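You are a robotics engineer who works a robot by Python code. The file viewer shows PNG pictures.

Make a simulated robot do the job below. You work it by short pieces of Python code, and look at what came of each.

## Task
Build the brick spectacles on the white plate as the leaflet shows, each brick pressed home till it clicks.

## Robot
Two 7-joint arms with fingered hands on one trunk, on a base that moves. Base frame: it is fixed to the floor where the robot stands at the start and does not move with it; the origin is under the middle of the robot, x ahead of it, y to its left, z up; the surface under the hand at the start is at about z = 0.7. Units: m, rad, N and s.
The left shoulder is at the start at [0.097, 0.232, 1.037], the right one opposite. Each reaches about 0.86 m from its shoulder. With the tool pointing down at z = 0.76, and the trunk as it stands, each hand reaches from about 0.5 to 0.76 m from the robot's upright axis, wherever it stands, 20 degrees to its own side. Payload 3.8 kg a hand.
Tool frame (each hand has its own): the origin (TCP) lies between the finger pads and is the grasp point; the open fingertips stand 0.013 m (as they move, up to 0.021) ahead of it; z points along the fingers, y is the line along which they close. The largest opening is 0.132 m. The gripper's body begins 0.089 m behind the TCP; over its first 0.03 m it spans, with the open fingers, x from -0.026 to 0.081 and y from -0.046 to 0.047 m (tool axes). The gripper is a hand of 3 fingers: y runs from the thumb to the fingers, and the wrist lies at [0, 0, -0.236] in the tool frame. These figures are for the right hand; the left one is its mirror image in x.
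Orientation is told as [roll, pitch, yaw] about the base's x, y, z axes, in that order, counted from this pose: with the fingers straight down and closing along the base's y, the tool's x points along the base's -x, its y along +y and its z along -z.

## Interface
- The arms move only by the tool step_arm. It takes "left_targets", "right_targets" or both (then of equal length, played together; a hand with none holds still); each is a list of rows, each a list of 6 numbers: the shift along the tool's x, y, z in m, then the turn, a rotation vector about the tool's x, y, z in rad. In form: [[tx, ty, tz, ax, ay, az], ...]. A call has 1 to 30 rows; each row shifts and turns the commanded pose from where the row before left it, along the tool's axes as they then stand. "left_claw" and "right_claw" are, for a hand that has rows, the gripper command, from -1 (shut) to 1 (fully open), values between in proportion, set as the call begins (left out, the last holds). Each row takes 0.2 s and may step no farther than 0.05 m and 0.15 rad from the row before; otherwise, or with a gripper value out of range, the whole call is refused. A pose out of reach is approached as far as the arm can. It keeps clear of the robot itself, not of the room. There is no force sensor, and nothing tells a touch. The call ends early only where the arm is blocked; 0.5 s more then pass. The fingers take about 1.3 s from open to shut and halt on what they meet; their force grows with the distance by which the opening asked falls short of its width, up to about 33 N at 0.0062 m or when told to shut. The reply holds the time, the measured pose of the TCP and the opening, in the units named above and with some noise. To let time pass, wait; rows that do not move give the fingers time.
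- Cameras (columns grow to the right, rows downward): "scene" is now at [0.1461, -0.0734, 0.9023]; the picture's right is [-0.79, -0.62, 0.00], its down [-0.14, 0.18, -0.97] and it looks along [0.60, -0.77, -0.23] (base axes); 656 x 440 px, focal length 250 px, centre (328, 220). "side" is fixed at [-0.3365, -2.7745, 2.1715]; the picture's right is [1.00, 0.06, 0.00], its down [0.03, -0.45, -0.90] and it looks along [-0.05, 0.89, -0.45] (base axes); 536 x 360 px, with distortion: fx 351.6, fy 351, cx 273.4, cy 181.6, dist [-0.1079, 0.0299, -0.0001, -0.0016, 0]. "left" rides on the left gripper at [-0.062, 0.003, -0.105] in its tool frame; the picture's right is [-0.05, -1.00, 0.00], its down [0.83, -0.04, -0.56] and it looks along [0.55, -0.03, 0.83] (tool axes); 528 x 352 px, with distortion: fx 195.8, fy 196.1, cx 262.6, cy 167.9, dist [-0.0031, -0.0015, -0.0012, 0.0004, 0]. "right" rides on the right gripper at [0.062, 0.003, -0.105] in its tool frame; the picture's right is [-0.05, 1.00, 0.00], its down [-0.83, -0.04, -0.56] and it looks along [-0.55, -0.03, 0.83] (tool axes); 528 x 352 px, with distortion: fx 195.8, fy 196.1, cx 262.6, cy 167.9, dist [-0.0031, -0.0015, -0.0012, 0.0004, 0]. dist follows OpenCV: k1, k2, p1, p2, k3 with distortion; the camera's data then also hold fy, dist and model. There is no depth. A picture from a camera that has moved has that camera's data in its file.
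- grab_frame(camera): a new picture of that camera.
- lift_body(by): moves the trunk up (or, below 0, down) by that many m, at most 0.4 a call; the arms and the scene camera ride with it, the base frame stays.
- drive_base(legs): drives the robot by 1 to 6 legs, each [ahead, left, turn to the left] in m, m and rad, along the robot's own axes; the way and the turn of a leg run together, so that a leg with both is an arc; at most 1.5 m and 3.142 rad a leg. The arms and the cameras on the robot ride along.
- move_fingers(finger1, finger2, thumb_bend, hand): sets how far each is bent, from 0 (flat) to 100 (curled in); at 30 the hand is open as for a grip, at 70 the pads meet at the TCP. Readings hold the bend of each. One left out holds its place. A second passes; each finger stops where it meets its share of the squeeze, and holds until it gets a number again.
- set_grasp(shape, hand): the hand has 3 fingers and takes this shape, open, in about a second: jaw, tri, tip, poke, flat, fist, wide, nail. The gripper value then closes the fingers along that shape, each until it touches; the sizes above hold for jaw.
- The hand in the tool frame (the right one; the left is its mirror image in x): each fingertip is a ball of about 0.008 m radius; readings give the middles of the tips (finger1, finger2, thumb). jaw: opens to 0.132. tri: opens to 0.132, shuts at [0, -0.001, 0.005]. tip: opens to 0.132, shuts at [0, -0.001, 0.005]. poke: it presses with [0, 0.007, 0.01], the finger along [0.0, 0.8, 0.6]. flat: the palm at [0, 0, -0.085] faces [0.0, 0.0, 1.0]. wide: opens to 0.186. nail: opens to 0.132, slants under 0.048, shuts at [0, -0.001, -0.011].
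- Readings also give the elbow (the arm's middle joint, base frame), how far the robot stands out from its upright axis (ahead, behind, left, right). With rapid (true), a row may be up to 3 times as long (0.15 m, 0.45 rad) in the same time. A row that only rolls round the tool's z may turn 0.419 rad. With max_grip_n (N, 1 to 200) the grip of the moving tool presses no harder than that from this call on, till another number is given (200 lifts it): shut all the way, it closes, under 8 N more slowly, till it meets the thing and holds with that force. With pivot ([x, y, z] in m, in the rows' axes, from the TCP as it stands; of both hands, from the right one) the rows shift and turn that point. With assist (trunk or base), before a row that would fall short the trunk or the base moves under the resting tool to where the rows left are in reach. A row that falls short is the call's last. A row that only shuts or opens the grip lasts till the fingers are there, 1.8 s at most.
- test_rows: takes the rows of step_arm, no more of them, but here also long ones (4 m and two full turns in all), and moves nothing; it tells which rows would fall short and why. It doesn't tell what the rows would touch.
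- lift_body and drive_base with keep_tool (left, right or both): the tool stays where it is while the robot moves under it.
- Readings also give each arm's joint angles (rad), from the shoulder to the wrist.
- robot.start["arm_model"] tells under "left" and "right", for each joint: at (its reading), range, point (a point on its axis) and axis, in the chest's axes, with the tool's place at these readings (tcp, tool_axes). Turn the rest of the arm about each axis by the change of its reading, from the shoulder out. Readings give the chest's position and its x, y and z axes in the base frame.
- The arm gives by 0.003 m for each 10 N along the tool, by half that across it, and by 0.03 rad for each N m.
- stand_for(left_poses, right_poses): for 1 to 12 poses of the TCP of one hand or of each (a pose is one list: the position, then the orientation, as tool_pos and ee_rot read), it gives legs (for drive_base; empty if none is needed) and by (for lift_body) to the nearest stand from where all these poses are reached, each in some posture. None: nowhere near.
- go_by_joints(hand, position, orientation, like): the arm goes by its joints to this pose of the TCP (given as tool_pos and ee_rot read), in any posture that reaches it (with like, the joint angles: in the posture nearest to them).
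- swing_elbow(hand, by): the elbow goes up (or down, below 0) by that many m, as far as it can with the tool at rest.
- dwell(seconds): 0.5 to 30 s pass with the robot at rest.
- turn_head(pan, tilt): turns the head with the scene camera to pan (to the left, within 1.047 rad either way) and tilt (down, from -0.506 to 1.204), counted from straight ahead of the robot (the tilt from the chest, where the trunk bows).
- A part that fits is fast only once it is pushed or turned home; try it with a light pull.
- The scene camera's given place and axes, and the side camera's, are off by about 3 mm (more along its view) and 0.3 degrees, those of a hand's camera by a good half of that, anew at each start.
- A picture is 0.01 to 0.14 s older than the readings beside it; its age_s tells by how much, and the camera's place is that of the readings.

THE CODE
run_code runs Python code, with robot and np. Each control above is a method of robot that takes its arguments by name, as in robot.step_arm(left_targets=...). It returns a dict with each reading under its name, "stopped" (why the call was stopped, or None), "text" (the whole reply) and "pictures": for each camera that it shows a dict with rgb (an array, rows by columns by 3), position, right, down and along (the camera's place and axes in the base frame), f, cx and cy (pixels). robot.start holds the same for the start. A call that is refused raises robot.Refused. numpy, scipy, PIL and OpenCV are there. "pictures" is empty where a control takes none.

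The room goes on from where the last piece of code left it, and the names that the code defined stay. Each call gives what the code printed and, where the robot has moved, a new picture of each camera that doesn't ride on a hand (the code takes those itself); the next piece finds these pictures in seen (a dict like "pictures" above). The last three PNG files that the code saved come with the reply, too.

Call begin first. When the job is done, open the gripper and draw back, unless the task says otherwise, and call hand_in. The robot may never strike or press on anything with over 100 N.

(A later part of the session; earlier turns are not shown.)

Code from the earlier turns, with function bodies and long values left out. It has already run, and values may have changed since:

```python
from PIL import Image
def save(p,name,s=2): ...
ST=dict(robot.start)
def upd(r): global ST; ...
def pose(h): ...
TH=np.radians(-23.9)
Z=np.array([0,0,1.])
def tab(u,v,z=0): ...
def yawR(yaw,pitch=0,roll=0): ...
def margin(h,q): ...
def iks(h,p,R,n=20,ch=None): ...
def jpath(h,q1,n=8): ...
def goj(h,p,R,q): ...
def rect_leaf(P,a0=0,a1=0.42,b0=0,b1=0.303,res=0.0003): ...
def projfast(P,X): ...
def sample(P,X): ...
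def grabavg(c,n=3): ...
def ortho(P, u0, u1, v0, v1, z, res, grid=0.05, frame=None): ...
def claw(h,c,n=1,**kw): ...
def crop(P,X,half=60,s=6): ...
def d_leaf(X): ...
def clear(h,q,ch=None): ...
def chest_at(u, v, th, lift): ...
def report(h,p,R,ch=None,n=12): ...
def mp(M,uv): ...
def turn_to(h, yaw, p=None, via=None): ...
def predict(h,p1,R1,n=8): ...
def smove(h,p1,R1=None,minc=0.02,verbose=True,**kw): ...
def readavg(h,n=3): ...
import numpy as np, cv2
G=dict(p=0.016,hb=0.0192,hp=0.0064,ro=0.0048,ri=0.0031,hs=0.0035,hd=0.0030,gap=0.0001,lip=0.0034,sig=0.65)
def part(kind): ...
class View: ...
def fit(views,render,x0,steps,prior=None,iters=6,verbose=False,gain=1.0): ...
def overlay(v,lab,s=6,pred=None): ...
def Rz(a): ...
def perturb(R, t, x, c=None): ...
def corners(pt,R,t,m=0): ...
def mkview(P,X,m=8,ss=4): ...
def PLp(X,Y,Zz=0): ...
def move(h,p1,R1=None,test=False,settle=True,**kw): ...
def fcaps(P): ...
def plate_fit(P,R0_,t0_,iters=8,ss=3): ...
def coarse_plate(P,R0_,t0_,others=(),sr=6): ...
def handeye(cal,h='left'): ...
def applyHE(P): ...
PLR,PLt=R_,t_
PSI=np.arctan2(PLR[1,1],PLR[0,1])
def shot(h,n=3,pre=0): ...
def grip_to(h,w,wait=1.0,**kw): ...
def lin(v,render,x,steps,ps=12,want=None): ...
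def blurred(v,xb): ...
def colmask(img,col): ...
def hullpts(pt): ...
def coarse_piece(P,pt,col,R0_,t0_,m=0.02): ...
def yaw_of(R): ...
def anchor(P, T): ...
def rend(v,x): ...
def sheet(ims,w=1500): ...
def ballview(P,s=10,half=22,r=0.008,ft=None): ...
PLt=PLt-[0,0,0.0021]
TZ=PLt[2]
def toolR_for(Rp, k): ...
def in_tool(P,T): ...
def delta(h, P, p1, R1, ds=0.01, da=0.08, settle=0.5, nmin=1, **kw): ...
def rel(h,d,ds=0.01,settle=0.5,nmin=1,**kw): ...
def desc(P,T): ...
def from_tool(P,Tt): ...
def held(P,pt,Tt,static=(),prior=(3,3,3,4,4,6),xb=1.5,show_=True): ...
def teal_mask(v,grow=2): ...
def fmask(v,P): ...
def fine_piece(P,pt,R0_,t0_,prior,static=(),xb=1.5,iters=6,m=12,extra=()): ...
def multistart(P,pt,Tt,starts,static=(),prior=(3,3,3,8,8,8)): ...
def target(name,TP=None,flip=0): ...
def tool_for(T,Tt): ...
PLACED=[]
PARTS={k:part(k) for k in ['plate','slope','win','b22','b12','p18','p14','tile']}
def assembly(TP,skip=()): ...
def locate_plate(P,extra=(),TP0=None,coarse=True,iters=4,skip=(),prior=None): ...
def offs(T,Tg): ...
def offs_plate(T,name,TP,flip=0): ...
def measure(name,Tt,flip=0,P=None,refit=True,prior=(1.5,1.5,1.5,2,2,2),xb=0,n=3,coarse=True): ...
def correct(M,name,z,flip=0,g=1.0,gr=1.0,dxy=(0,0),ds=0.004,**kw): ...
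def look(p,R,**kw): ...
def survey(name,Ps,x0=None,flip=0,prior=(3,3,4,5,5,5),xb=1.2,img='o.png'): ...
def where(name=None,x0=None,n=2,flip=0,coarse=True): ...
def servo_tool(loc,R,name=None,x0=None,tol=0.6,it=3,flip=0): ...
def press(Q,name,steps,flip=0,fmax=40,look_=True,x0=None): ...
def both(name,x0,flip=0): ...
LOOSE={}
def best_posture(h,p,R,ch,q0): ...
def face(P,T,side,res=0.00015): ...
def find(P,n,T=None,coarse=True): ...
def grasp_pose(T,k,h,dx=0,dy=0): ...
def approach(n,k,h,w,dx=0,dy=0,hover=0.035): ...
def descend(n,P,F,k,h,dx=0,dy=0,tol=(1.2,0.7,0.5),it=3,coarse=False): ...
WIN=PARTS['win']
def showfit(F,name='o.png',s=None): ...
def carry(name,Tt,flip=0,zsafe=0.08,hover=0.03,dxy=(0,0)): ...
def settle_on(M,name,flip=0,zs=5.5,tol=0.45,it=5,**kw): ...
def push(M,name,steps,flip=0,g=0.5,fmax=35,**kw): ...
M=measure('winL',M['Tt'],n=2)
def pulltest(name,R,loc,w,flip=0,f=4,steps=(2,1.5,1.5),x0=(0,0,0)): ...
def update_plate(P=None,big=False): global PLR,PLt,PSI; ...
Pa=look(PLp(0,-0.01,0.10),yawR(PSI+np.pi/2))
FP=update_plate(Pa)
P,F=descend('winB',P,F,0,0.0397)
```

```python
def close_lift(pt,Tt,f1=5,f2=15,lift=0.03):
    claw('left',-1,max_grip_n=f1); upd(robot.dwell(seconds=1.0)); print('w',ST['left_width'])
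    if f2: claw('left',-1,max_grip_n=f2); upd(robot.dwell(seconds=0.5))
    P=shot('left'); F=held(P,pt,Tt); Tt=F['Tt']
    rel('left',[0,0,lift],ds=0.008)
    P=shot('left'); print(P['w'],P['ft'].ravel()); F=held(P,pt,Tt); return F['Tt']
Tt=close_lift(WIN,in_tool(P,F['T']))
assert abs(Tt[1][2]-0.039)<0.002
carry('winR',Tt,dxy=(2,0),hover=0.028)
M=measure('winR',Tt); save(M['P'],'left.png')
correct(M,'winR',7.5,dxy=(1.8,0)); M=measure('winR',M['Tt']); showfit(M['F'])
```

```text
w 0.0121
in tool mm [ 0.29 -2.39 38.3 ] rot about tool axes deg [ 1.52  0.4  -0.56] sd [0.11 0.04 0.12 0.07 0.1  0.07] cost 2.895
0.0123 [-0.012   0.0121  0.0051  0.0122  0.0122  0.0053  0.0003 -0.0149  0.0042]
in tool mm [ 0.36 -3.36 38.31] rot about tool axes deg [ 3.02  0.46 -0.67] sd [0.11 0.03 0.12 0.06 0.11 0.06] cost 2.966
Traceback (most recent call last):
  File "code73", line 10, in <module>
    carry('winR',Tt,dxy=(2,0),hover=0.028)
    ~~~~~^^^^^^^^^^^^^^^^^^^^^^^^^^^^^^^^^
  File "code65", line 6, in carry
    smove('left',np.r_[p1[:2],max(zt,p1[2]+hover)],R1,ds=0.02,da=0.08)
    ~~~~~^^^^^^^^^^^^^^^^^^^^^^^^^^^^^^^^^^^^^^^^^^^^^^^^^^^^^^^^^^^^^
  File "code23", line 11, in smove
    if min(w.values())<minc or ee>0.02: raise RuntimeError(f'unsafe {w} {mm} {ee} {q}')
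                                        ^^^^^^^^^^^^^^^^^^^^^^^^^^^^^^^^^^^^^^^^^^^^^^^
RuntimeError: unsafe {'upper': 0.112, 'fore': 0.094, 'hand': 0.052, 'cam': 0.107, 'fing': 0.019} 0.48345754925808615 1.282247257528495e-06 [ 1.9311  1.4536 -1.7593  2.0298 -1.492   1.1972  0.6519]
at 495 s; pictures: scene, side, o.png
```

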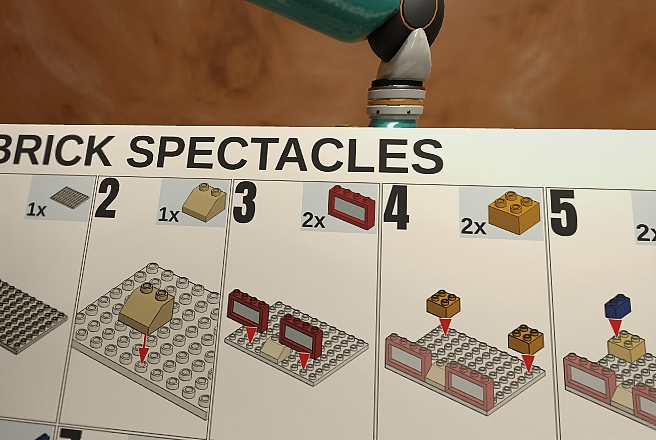

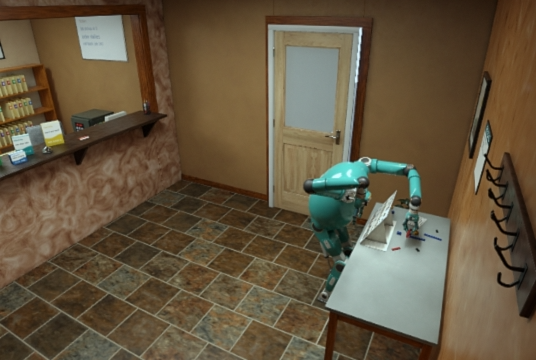

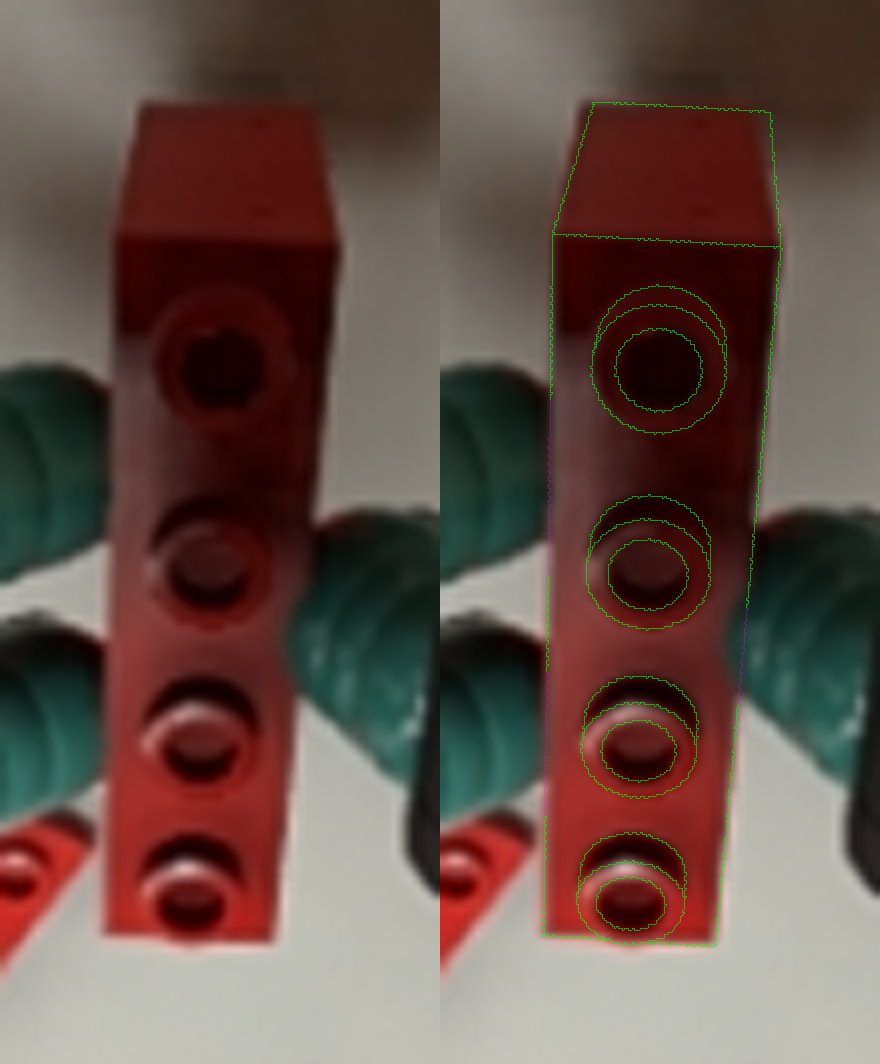

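```python
src=open('vis.py').read()
src=src.replace("lab=render(v,x); labels=[int(l) for l in np.unique(lab)]; A=v.cover(lab,labels); dA=[]",
"lab=render(v,x); labels=[int(l) for l in np.unique(lab)]; A=v.cover(lab,labels); dA=[]\n    LB=np.array(labels); pid=np.where(LB>0,(LB-1)//NL,-1); fid=(LB-1)%NL; sidef=(LB>0)&((fid<4)|(fid==17))\n    same=(pid[:,None]==pid[None,:]); ss_=same&sidef[:,None]&sidef[None,:]\n    dg=np.where((LB>0)&sidef,G.get('vside',0.7),G.get('vtop',10.)); COV=100.*same+G.get('vgrp',1.5)*ss_+np.diag(dg)")
src=src.replace("lam=np.diag([0.01]*len(keep)+[0.3,0.3]); w2=w","lam=np.diag([0.]*len(keep)+[0.3,0.3]); lam[:-2,:-2]=np.linalg.inv(COV[np.ix_(keep,keep)]); w2=w")
Gk=dict(G); open('vis.py','w').write(src); exec(src,globals()); G.update(Gk)
Pw=shot('left')
for vs,vg in [(100,100),(0.7,1.5),(0.2,0.5),(0.05,0.15)]:
    G.update(vside=vs,vgrp=vg)
    F=fine_piece(Pw,WIN,*from_tool(Pw,Tt),prior=(3,3,3,4,4,6),xb=1.5,iters=12); print(vs,vg,desc(Pw,F['T']),F['cost'])
    if vs==0.2: showfit(F)
    F=survey('winL',[Pa],[0,0,0],img=None) if False else None
```

```text
100 100 in tool mm [ 0.48 -2.88 38.49] rot about tool axes deg [ 2.28  0.53 -0.68] 3.013
0.7 1.5 in tool mm [ 0.47 -2.9  38.48] rot about tool axes deg [ 2.3   0.52 -0.67] 3.015
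0.2 0.5 in tool mm [ 0.5  -2.89 38.52] rot about tool axes deg [ 2.29  0.54 -0.67] 3.016
0.05 0.15 in tool mm [ 0.53 -2.88 38.55] rot about tool axes deg [ 2.27  0.55 -0.66] 3.016
at 496 s; pictures: scene, side, o.png
```

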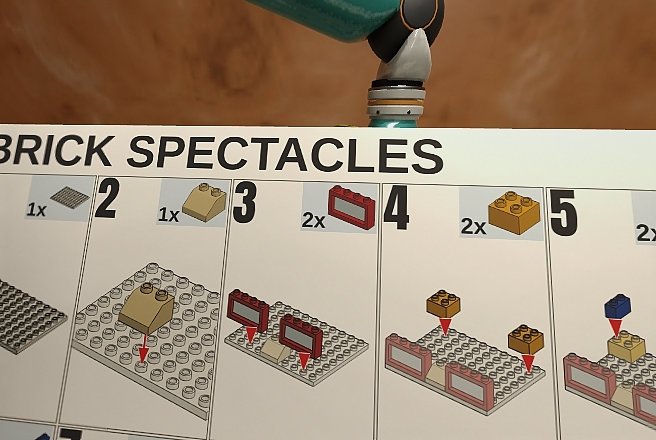

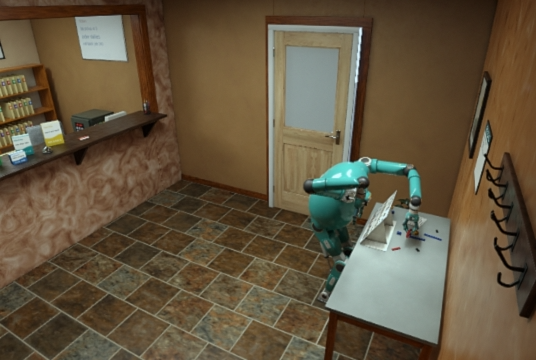

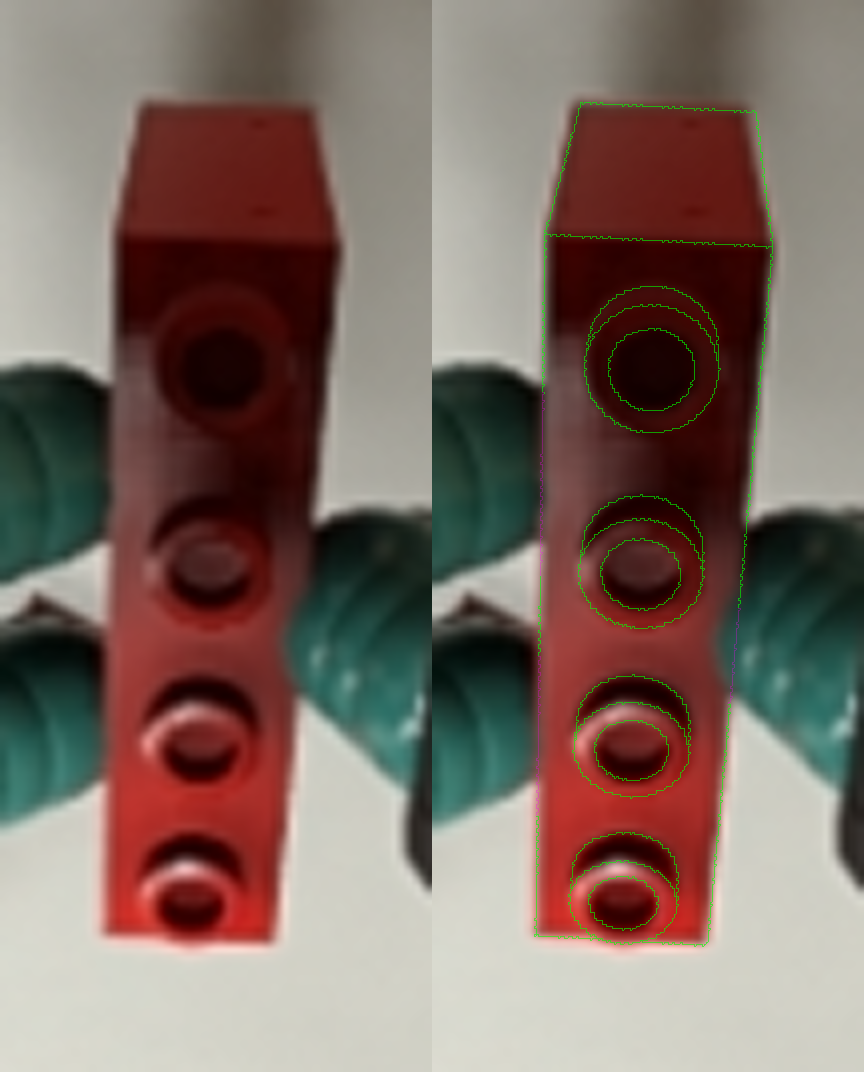

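```python
src=open('vis.py').read()
src+=r'''
def fit(views,render,x0,steps,prior=None,iters=6,verbose=False,gain=1.0,mean=None,D=None):
    x=np.array(x0,float); mean=x.copy() if mean is None else mean; steps=np.array(steps,float); n=len(x)
    Pm=np.zeros((n,n)) if prior is None else np.diag(1/np.array(prior,float)**2)
    D=np.diag(steps); ref=None
    for it in range(iters):
        H=0;g=0;cs=[];outs=[];GS=[]
        for v in views:
            Hi,gi,c,pred,lab,gs=lin(v,lambda v,y:render(v,x+D@y),np.zeros(n),np.ones(n)); H=H+Hi/30; g=g+gi/30; cs.append(round(float(c),3)); outs.append((pred,lab)); GS+=list(gs/30)
        Hh=H+D.T@Pm@D+1e-3*np.eye(n); dy=gain*np.linalg.solve(Hh,g-D.T@Pm@(x-mean)); k=np.linalg.norm(dy)
        if k>6: dy*=6/k
        x=x+D@dy; Ci=D@np.linalg.inv(Hh); GS=np.array(GS).reshape(-1,n); sd=np.sqrt(np.diag(Ci@(4*GS.T@GS)@Ci.T))
        if verbose: print(it,cs,np.round(x,3),round(k,2))
        if k<0.1 and it>0: break
        if ref is None: ref=np.mean(np.diag(H)[:2])
        w,Vv=np.linalg.eigh(Hh); D=D@Vv@np.diag(np.clip(np.sqrt(ref/w),0.3,4))
        D=D/np.maximum(1,np.abs(D/steps[:,None]).max(0)/8)
    return x,sd,cs,outs
'''
Gk=dict(G); open('vis.py','w').write(src); exec(src,globals()); G.update(Gk)
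for vs,vg in [(0.7,1.5),(0.1,0.5)]:
    G.update(vside=vs,vgrp=vg)
    F=fine_piece(Pw,WIN,*from_tool(Pw,Tt),prior=(3,3,3,4,4,6),xb=1.5,iters=10); print(vs,vg,desc(Pw,F['T']),F['cost'],np.round(F['sd'],2))
showfit(F)
```

```text
0.7 1.5 in tool mm [ 0.7  -2.09 38.77] rot about tool axes deg [ 1.04  0.66 -0.56] 2.924 [0.12 0.11 0.12 0.16 0.12 0.05]
0.1 0.5 in tool mm [ 0.7  -2.08 38.76] rot about tool axes deg [ 1.03  0.66 -0.56] 2.924 [0.12 0.11 0.12 0.16 0.12 0.05]
at 496 s; pictures: o.png
```

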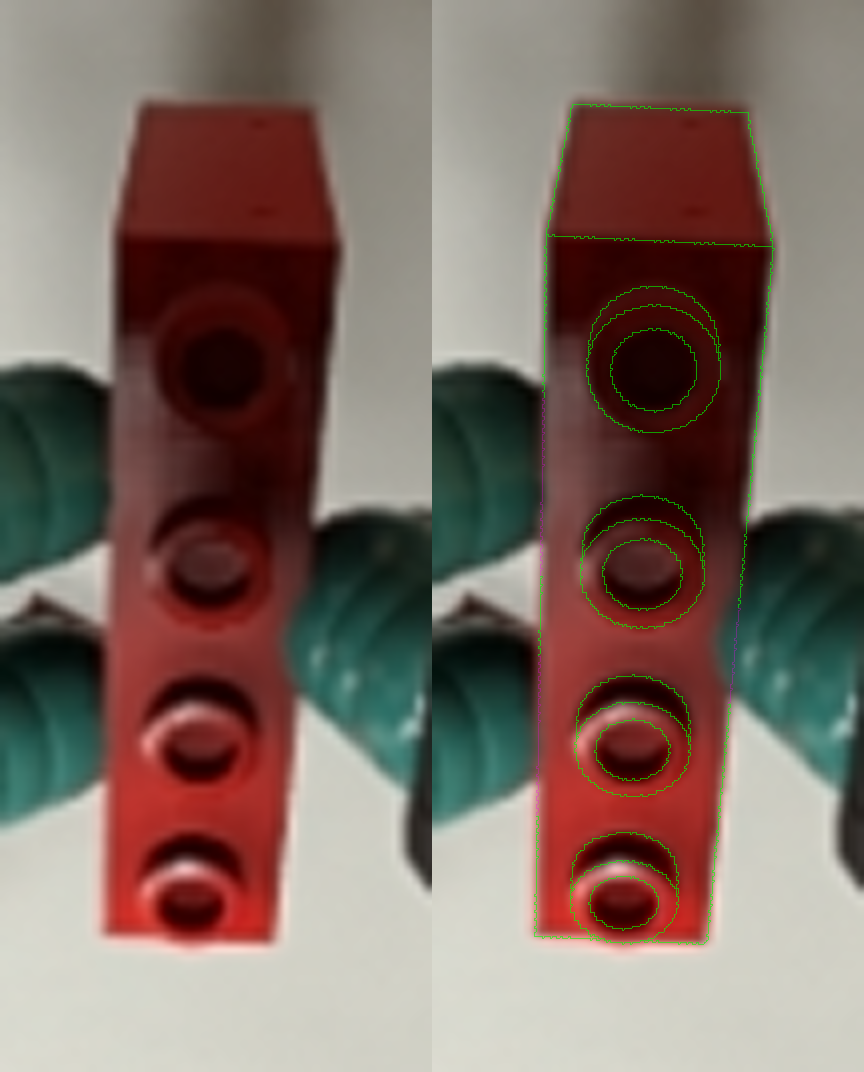

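```python
G.update(vside=0.5,vgrp=1.5); Tt=in_tool(Pw,F['T'])
smove('left',tab(0.33,-0.2,0.825),ds=0.02)
carry('winR',Tt,dxy=(2,0),hover=0.028)
M=measure('winR',Tt); save(M['P'],'left.png')
correct(M,'winR',7.5,dxy=(1.8,0)); M=measure('winR',M['Tt']); showfit(M['F'])
M=settle_on(M,'winR')
```

```text
left at [ 0.3297 -0.2003  0.8282] err mm [-0.4 -0.2  3.2] rad 0.0 q [ 1.95  1.36 -1.72  1.84 -1.44  1.2   0.58] clr 0.079
left at [ 0.269  -0.1884  0.8189] err mm [-0.7  0.3 -0.1] rad 0.007 q [ 1.91  1.46 -1.76  2.05 -1.53  1.17  0.68] clr 0.042
left at [ 0.271  -0.1867  0.7723] err mm [ 1.8  1.  -1.1] rad 0.007 q [ 1.81  1.41 -1.78  2.01 -1.62  1.07  0.7 ] clr 0.041
off XYZ [ 1.06  1.46 25.95] rot [ 0.79  0.37 -0.92] | plate [-1.2 -0.3  1.1] [ 0.02 -0.12 -0.02] 3.287 | in tool mm [ 0.31 -2.28 38.62] rot about tool axes deg [1.48 0.2  0.14] 3.3
off XYZ [1.56 0.03 7.82] rot [0.15 0.22 0.01] | plate [ 0.5 -0.1 -0.3] [ 0.02 -0.08 -0.04] 3.295 | in tool mm [ 0.02 -2.48 38.38] rot about tool axes deg [ 1.77 -0.03  0.21] 3.239
off XYZ [0.42 0.55 5.69] rot [0.1  0.12 0.01] | plate [-0.3 -0.4  0.6] [ 0.03 -0.1  -0.03] 3.228 | in tool mm [ 0.18 -2.47 38.51] rot about tool axes deg [1.74 0.1  0.21] 3.129
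off XYZ [-0.27  0.17  5.75] rot [ 0.11 -0.23  0.06] | plate [-1.5  1.5 -0.5] [ 0.05 -0.1  -0.04] 3.233 | in tool mm [ 0.37 -2.48 38.42] rot about tool axes deg [1.76 0.45 0.17] 3.126
at 514 s; pictures: scene, side, left.png, o.png
```

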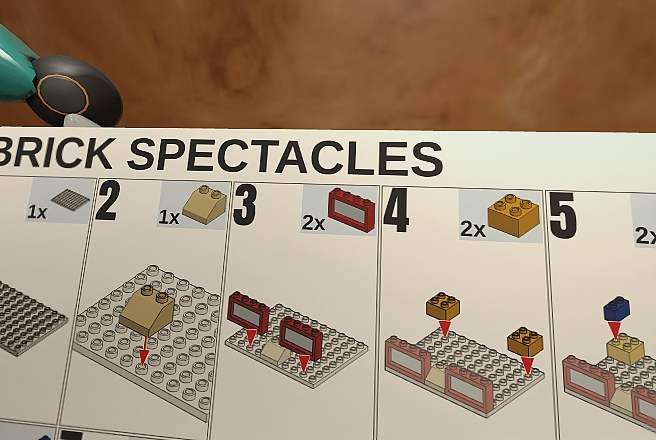

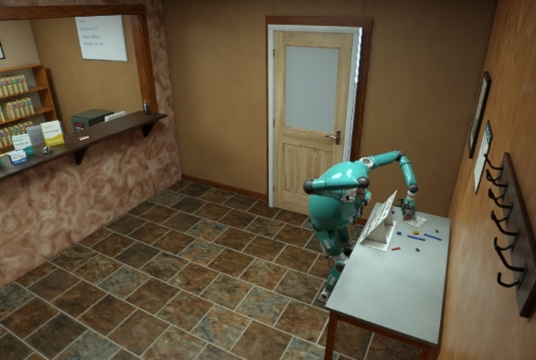

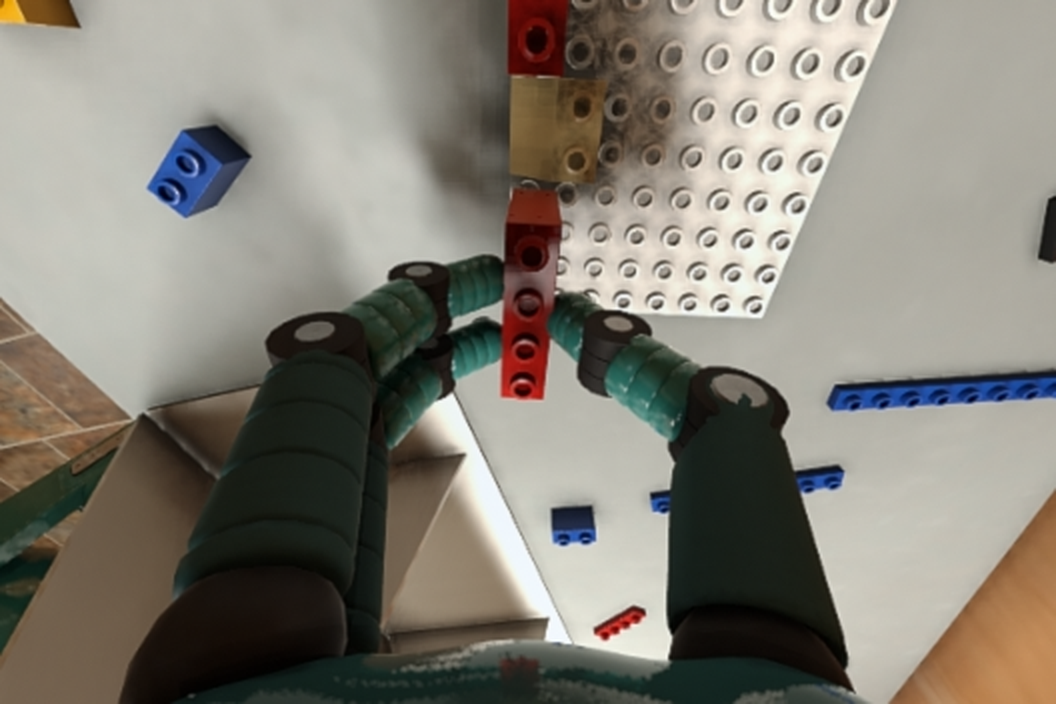

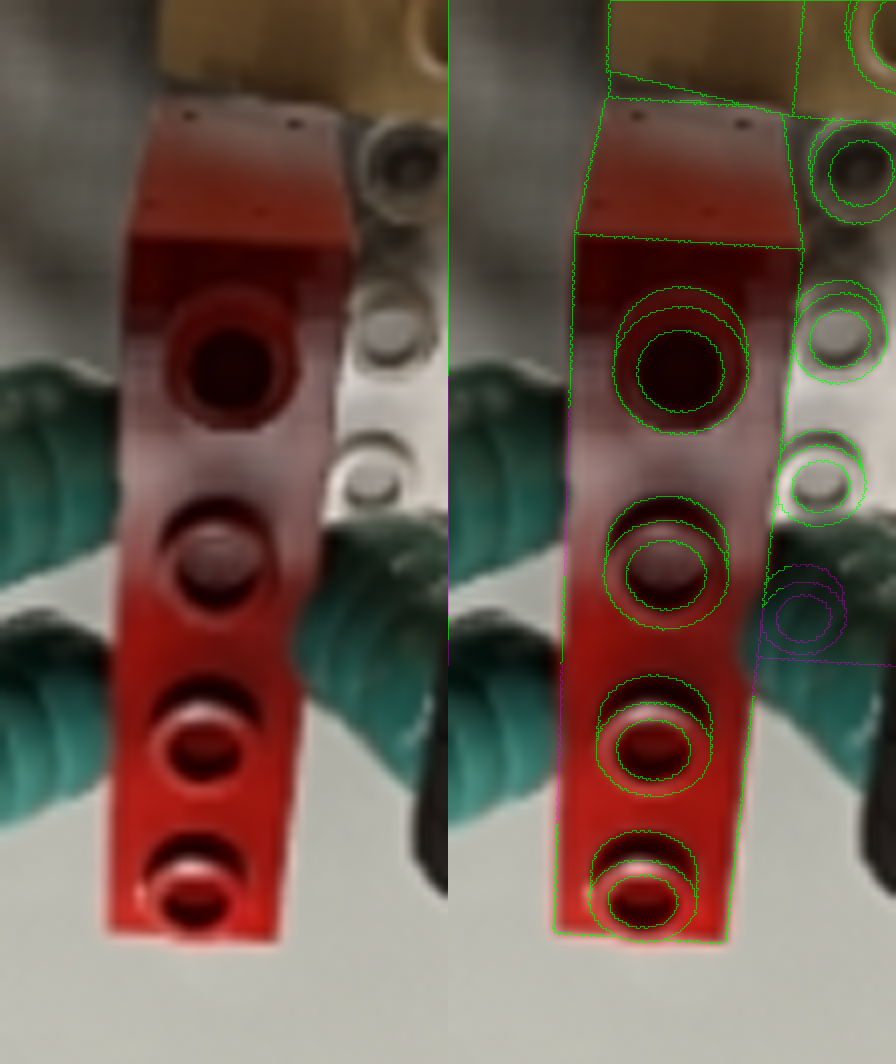

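```python
def push(M,name,steps,flip=0,g=0.5,fmax=35,stop=True,**kw):
    z0=PLR.T@(anchor(M['P'],M['TP'])['tp']-PLt)*1000; cmd=0; lag=0
    for s in steps:
        d=np.r_[-g*M['d'][:2]*(M['d'][2]>2.8),-s]*1e-3; r=rel('left',M['TP'][0]@d,ds=0.001); cmd+=s
        M=measure(name,M['Tt'],flip,n=2,**kw); z=PLR.T@(anchor(M['P'],M['TP'])['tp']-PLt)*1000; lag=cmd+z[2]-z0[2]
        print('    cmd',cmd,'tool moved',np.round(z-z0,2),'F~',round(lag/0.3,1),'ft z',np.round(M['P']['ft'][:,2]*1000,1))
        if r['stopped'] or lag/0.3>fmax or np.abs(M['d'][:2]).max()>1.8 or (stop and M['d'][2]<0.4 and lag>3.5): break
    return M,lag
M,lag=push(M,'winR',[2,2,2,2,2,2]); showfit(M['F'])
```

```text
off XYZ [-0.3  -0.58  3.79] rot [0.34 0.16 0.09] | plate [-0.8  0.   0.7] [ 0.01 -0.12 -0.05] 3.217 | in tool mm [ 0.09 -2.59 38.3 ] rot about tool axes deg [1.95 0.08 0.14] 3.137
    cmd 2 tool moved [ 0.27 -0.89 -2.08] F~ -0.3 ft z [5.1 5.3 4.2]
off XYZ [ 0.12 -0.07  3.03] rot [ 0.28  0.31 -0.1 ] | plate [-0.6  1.3 -0.2] [ 0.02 -0.16 -0.25] 3.278 | in tool mm [ 0.   -2.48 38.01] rot about tool axes deg [ 1.91 -0.04  0.41] 3.233
    cmd 4 tool moved [ 0.8  -0.28 -3.13] F~ 2.9 ft z [5.1 5.3 3.2]
off XYZ [0.08 0.04 2.89] rot [-0.11  0.37 -0.14] | plate [-0.6  1.3 -0.1] [ 0.   -0.05 -0.23] 3.207 | in tool mm [-0.1  -2.24 37.64] rot about tool axes deg [ 1.5  -0.1   0.43] 3.14
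    cmd 6 tool moved [ 0.87  0.05 -3.64] F~ 7.9 ft z [5.1 5.3 3.2]
off XYZ [0.09 0.03 2.5 ] rot [-1.36  0.66 -0.1 ] | plate [-0.2 -0.4  0. ] [ 0.02  0.03 -0.05] 3.27 | in tool mm [-0.38 -1.78 37.18] rot about tool axes deg [ 0.61 -0.53  0.38] 3.119
    cmd 8 tool moved [ 1.05  0.73 -4.51] F~ 11.6 ft z [5.1 5.3 3.2]
off XYZ [0.23 0.02 0.93] rot [-0.98  1.59 -0.1 ] | plate [-0.9  0.5 -0.2] [-0.    0.06 -0.15] 3.241 | in tool mm [-0.78 -1.99 37.26] rot about tool axes deg [ 0.98 -1.43  0.35] 3.091
    cmd 10 tool moved [ 1.61  0.5  -5.99] F~ 13.4 ft z [5.1 5.3 3.2]
off XYZ [-0.07 -0.25 -0.06] rot [-0.45  0.32 -0.15] | plate [-0.9 -0.2  0.7] [ 0.03  0.06 -0.12] 3.239 | in tool mm [-0.23 -2.04 36.71] rot about tool axes deg [ 1.42 -0.21  0.38] 3.151
    cmd 12 tool moved [ 0.72  0.1  -7.53] F~ 14.9 ft z [5.1 5.3 3.2]
at 527 s; pictures: scene, side, o.png
```

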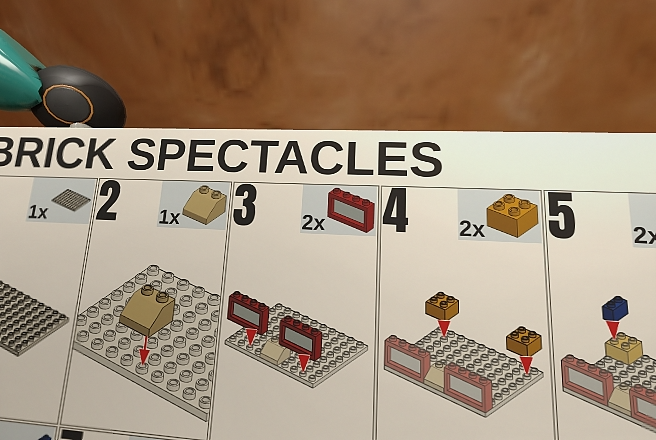

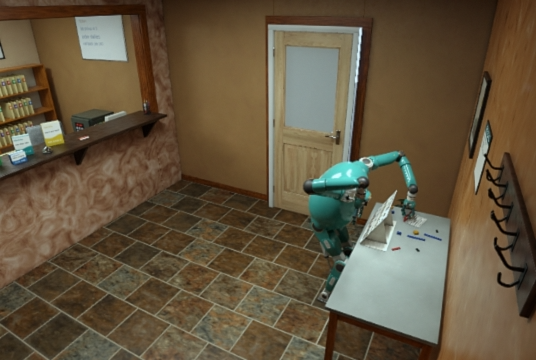

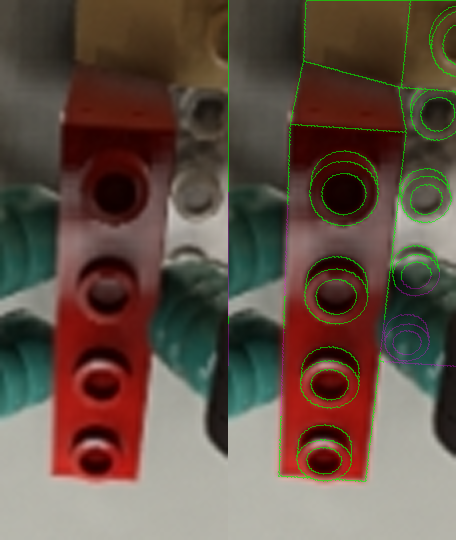

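```python
def finish(M,name,lag,w,flip=0,extra=1.5,pull=True,**kw):
    if extra: rel('left',[0,0,-extra*1e-3],ds=0.001)
    rel('left',[0,0,(lag+extra)*1e-3],ds=0.002); tot=0; ok=None
    if pull:
        claw('left',-1,max_grip_n=5)
        for s in [2,1.5,1.5,1.5,1.5]:
            rel('left',[0,0,s*1e-3],ds=0.001); tot+=s; M=measure(name,M['Tt'],flip,n=2,**kw); tilt=np.degrees(np.arccos(M['TP'][0][2,2])); print('    pull',tot,'plate tilt',round(tilt,2))
            if tilt>0.55 and M['d'][2]<0.8: ok=True; break
            if M['d'][2]>1.3: ok=False; break
        rel('left',[0,0,-tot*1e-3*0.8],ds=0.001)
    print('FAST' if ok else 'NOT SHOWN FAST')
    if ok is not False: grip_to('left',w); rel('left',[0,0,0.025],ds=0.008)
    return ok,M
ok,M=finish(M,'winR',lag,0.034)
```

```text
off XYZ [ 0.04 -0.26 -0.18] rot [-0.51  0.23 -0.09] | plate [-1.9 -0.4  0.3] [ 0.03 -0.31  0.13] 3.221 | in tool mm [ 0.04 -2.83 38.34] rot about tool axes deg [1.52 0.14 0.03] 3.258
    pull 2 plate tilt 0.31
off XYZ [ 0.04 -0.08 -0.18] rot [-0.22  0.24 -0.12] | plate [-0.5 -0.5  1. ] [-0.12 -0.41  0.13] 3.249 | in tool mm [ 0.11 -2.81 38.52] rot about tool axes deg [1.67 0.23 0.05] 3.243
    pull 3.5 plate tilt 0.43
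off XYZ [-0.02 -0.01 -0.16] rot [-0.11  0.32 -0.12] | plate [-1.4 -1.   1.4] [-0.26 -0.64  0.15] 3.197 | in tool mm [ 0.19 -2.8  38.49] rot about tool axes deg [1.64 0.38 0.05] 3.182
    pull 5.0 plate tilt 0.69
FAST
at 543 s; pictures: scene, side
```

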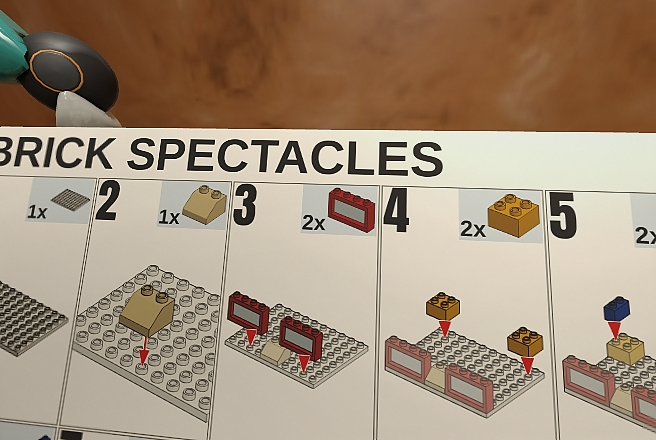

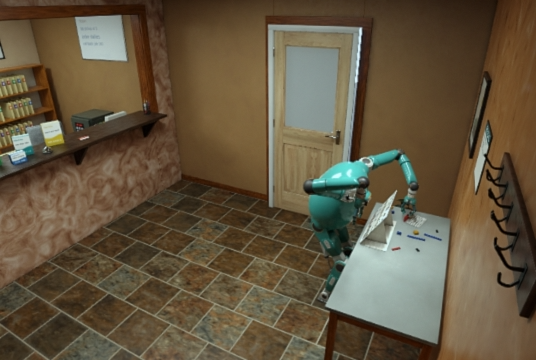

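```python
PLACED.append('winR')
smove('left',PLp(0.01,-0.01,0.10),yawR(PSI+np.pi/2),ds=0.015); grip_to('left',0.1); FP=update_plate()
def respin(n,k):
    kk,col,(R,t)=LOOSE[n]; LOOSE[n]=(kk,col,(R@Rz(k*np.pi/2),t))
respin('yel2',-1)
def approach(n,k,h,w,dx=0,dy=0,hover=0.035,coarse=False):
    p,R=grasp_pose(LOOSE[n][2],k,h,dx,dy); p0,_=pose('left')
    top=max(p0[2],p[2]+hover); smove('left',np.r_[p[:2],top],R,ds=0.02,verbose=False); grip_to('left',w,wait=1.2)
    smove('left',p+hover*Z,R,ds=0.015)
    P=shot('left'); F=find(P,n,coarse=coarse); F=find(P,n,coarse=False); showfit(F,'o1.png'); return P,F
P,F=approach('yel2',0,0.0208,0.05); save(P,'left.png')
```

```text
left at [ 0.3265 -0.1644  0.7986] err mm [-0.2 -0.5 -1.6] rad 0.004 q [ 1.87  1.39 -1.76  1.8  -1.47  1.12  0.49] clr 0.094
plate moved [-0.7 -1.2 -0.8] [-0.19 -0.09  0.38] cost 3.371
left at [ 0.3691 -0.3383  0.7561] err mm [ 1.6 -2.1 -0.4] rad 0.004 q [ 1.88  0.88 -1.75  1.55 -1.48  1.1   1.55] clr 0.099
yel2 iou err 0 at [ 0.3669 -0.3364  0.6988] -61.5 moved mm [ 0.4  0.6 -1.8] cost 2.92 | in tool mm [-2.87  1.08 57.37] rot about tool axes deg [0.15 0.11 0.18]
yel2 iou err 0 at [ 0.367  -0.3365  0.6985] -61.5 moved mm [ 0.  -0.2 -0.3] cost 2.857 | in tool mm [-2.7   1.06 57.71] rot about tool axes deg [0.24 0.2  0.17]
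at 557 s; pictures: scene, side, o1.png, left.png
```

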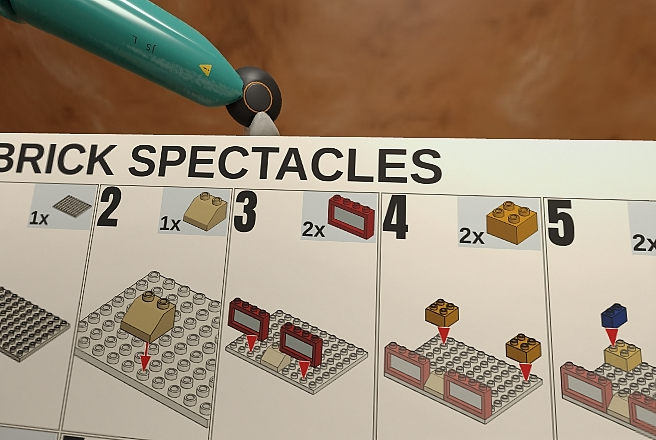

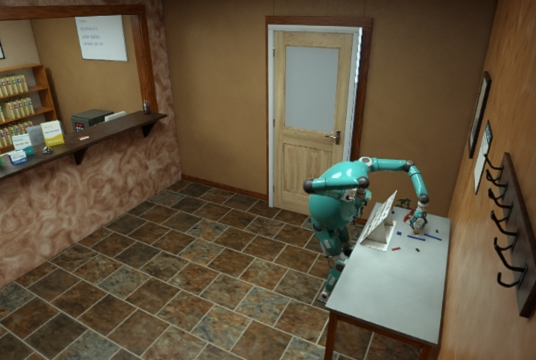

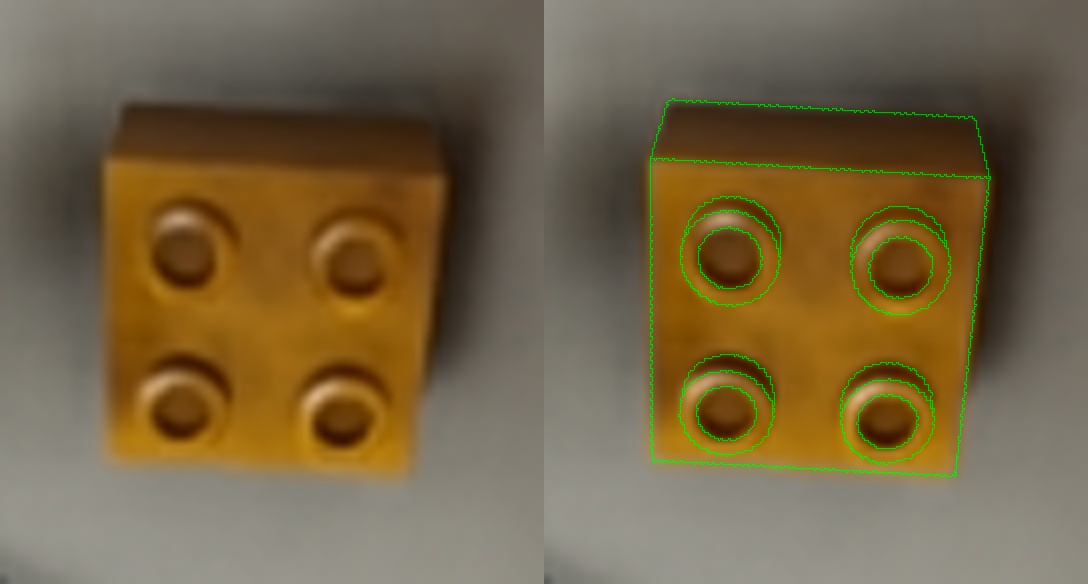

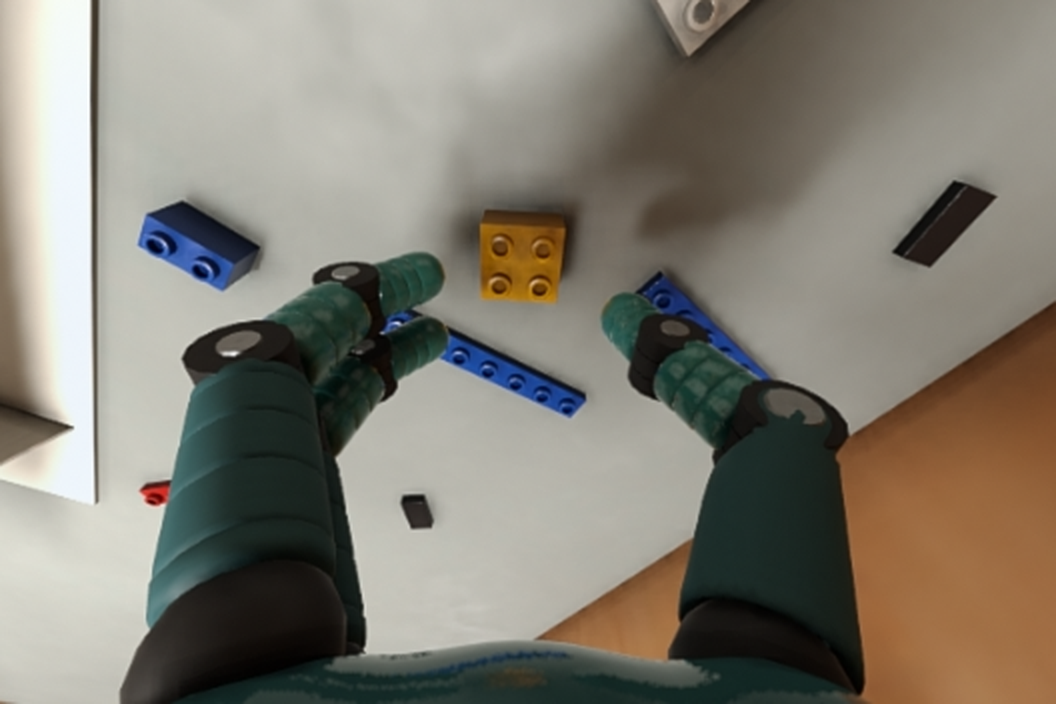

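```python
B22=PARTS['b22']
P,F=descend('yel2',P,F,0,0.0208,dy=0.0007); print(P['tp'][2]-TZ)
Tt=close_lift(B22,in_tool(P,F['T']))
assert abs(Tt[1][2]-0.0205)<0.002
carry('yelR',Tt,hover=0.014,zsafe=0.065)
M=measure('yelR',Tt); save(M['P'],'left.png')
M=settle_on(M,'yelR'); showfit(M['F'])
```

```text
yel2 iou err 0 at [ 0.3662 -0.3364  0.6994] -61.6 moved mm [-0.7  0.4  0.9] cost 2.762 | in tool mm [ 0.22 -1.44 22.89] rot about tool axes deg [0.3  0.19 0.25]
yel2 iou err 0 at [ 0.365  -0.3375  0.6981] -61.6 moved mm [-1.5 -0.5 -1.3] cost 2.762 | in tool mm [-0.32 -0.67 20.31] rot about tool axes deg [ 0.37  0.05 -0.27]
left over [-0.3   0.07 -0.49]
0.018185617153754885
w 0.0281
in tool mm [-0.62  0.39 19.99] rot about tool axes deg [ 1.01 -0.73 -0.78] sd [0.16 0.09 0.2  0.26 0.23 0.14] cost 2.793
0.0272 [-0.0119  0.0219  0.0048  0.0124  0.0221  0.0051 -0.0005 -0.0209  0.0037]
in tool mm [-0.4   0.42 20.26] rot about tool axes deg [ 0.84 -0.59 -0.89] sd [0.06 0.08 0.12 0.23 0.12 0.12] cost 2.844
left at [ 0.3676 -0.2313  0.7877] err mm [ 0.6 -0.3  2.2] rad 0.007 q [ 1.87  1.15 -1.72  1.62 -1.44  1.16  0.54] clr 0.101
left at [ 0.3678 -0.2298  0.7416] err mm [1.4 1.  0.7] rad 0.005 q [ 1.78  1.1  -1.72  1.56 -1.48  1.08  0.52] clr 0.095
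off XYZ [-0.92  0.6  14.58] rot [-0.05 -0.58 -0.26] | plate [-0.6 -0.2  0.6] [-0.15 -0.07  0.19] 3.365 | in tool mm [-0.35  0.33 19.98] rot about tool axes deg [ 0.62 -0.08 -1.05] 3.46
off XYZ [0.53 0.27 5.76] rot [0.2 0.  0.1] | plate [0.7 1.  0.3] [-0.02 -0.01  0.21] 3.301 | in tool mm [-0.43  0.28 19.9 ] rot about tool axes deg [ 0.76 -0.17 -1.08] 3.372
off XYZ [0.55 0.27 5.73] rot [ 0.22 -0.02  0.12] | plate [0.6 1.  0.2] [-0.03 -0.02  0.2 ] 3.347 | in tool mm [-0.41  0.28 19.93] rot about tool axes deg [ 0.77 -0.13 -1.09] 3.413
off XYZ [0.52 0.27 5.74] rot [ 0.2  -0.01  0.1 ] | plate [0.6 1.  0.3] [-0.01 -0.    0.2 ] 3.326 | in tool mm [-0.43  0.28 19.89] rot about tool axes deg [ 0.77 -0.16 -1.08] 3.384
off XYZ [-0.23 -0.35  5.67] rot [-0.26 -0.22  0.13] | plate [-0.4  0.8 -1. ] [-0.06 -0.03  0.08] 3.374 | in tool mm [-0.4   0.27 19.93] rot about tool axes deg [ 0.77 -0.14 -1.1 ] 3.439
at 591 s; pictures: scene, side, left.png, o.png
```

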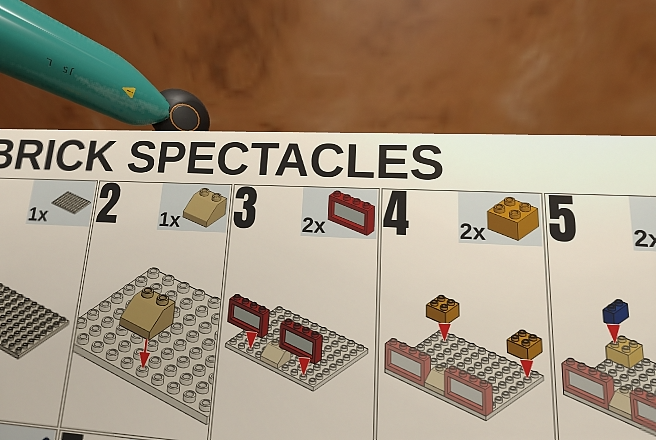

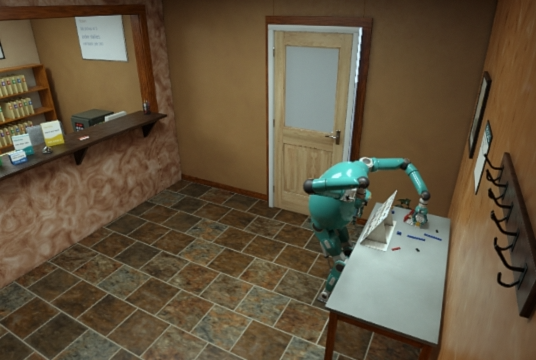

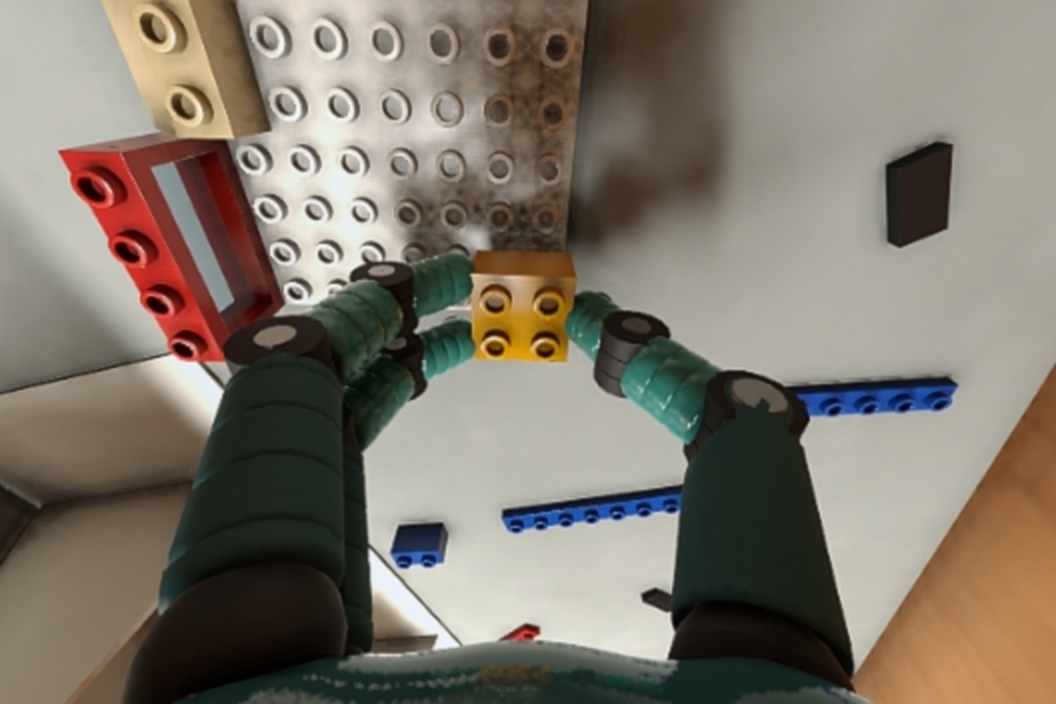

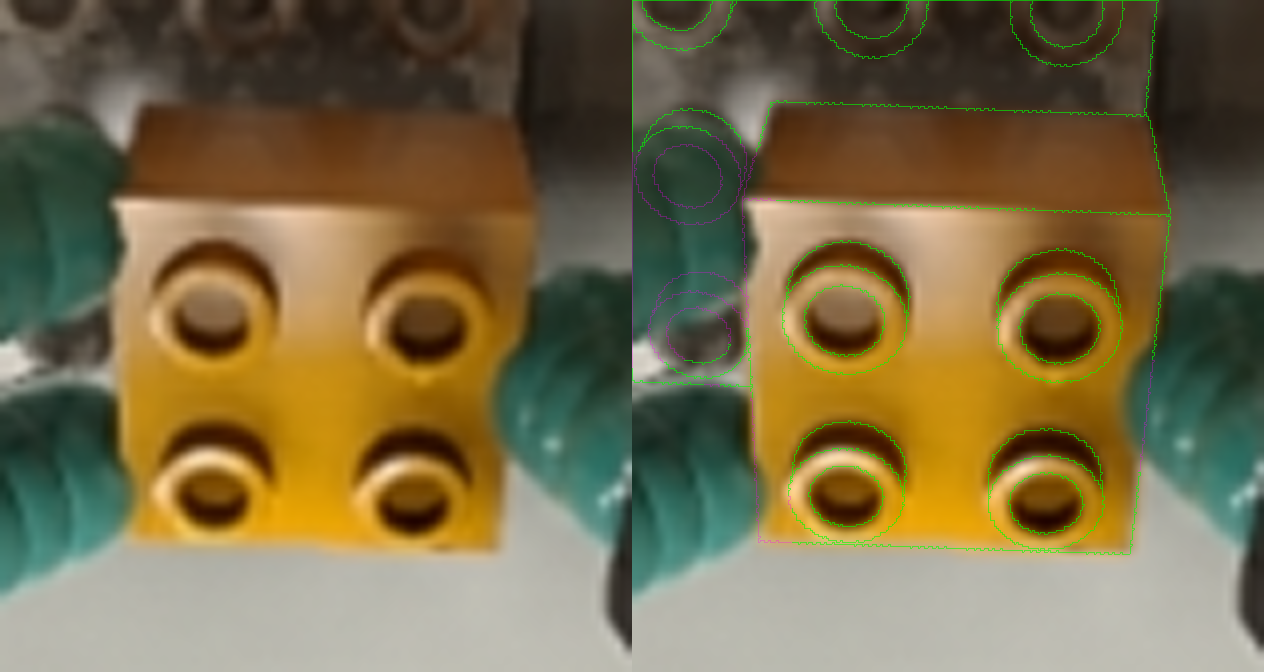

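```python
M,lag=push(M,'yelR',[2,2,2,2,2,2,2]); showfit(M['F'])
```

```text
off XYZ [0.   0.08 3.72] rot [-0.16 -0.22  0.11] | plate [-0.7  0.1 -0.7] [-0.09 -0.07  0.08] 3.411 | in tool mm [-0.37  0.24 19.95] rot about tool axes deg [ 0.84 -0.1  -1.07] 3.462
    cmd 2 tool moved [ 0.22  0.39 -1.93] F~ 0.2 ft z [4.8 5.1 3.7]
off XYZ [-0.06  0.04  3.23] rot [-0.24  0.11  0.01] | plate [ 0.8  0.1 -0.5] [-0.13 -0.08  0.22] 3.369 | in tool mm [-0.54  0.28 19.47] rot about tool axes deg [ 0.73 -0.41 -1.12] 3.367
    cmd 4 tool moved [ 0.33  0.36 -2.9 ] F~ 3.7 ft z [4.8 5.1 3.7]
off XYZ [-0.02  0.13  3.06] rot [-0.19 -0.05  0.1 ] | plate [ 0.7  0.2 -0.5] [-0.08  0.02  0.24] 3.379 | in tool mm [-0.47  0.37 19.31] rot about tool axes deg [ 0.76 -0.3  -1.17] 3.352
    cmd 6 tool moved [ 0.28  0.55 -3.23] F~ 9.2 ft z [4.8 5.1 3.7]
off XYZ [0.02 0.11 2.74] rot [ 0.01  0.17 -0.01] | plate [-0.7  0.4  0.2] [-0.11 -0.02  0.23] 3.34 | in tool mm [-0.57  0.32 18.97] rot about tool axes deg [ 0.81 -0.48 -1.05] 3.306
    cmd 8 tool moved [ 0.44  0.42 -3.89] F~ 13.7 ft z [4.8 5.1 3.7]
off XYZ [0.06 0.09 1.21] rot [-0.06  0.19  0.01] | plate [ 0.4  0.5 -0.3] [-0.1  -0.03  0.22] 3.352 | in tool mm [-0.55  0.3  19.02] rot about tool axes deg [ 0.76 -0.5  -1.06] 3.305
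    cmd 10 tool moved [ 0.46  0.39 -5.37] F~ 15.4 ft z [4.8 5.1 3.7]
off XYZ [-0.04  0.04  0.04] rot [ 0.01  0.2  -0.05] | plate [-0.   1.3 -0.6] [-0.06 -0.03  0.29] 3.296 | in tool mm [-0.59  0.37 18.65] rot about tool axes deg [ 0.76 -0.56 -1.01] 3.27
    cmd 12 tool moved [ 0.38  0.37 -6.9 ] F~ 17.0 ft z [4.8 5.1 3.7]
at 605 s; pictures: scene, side, o.png
```

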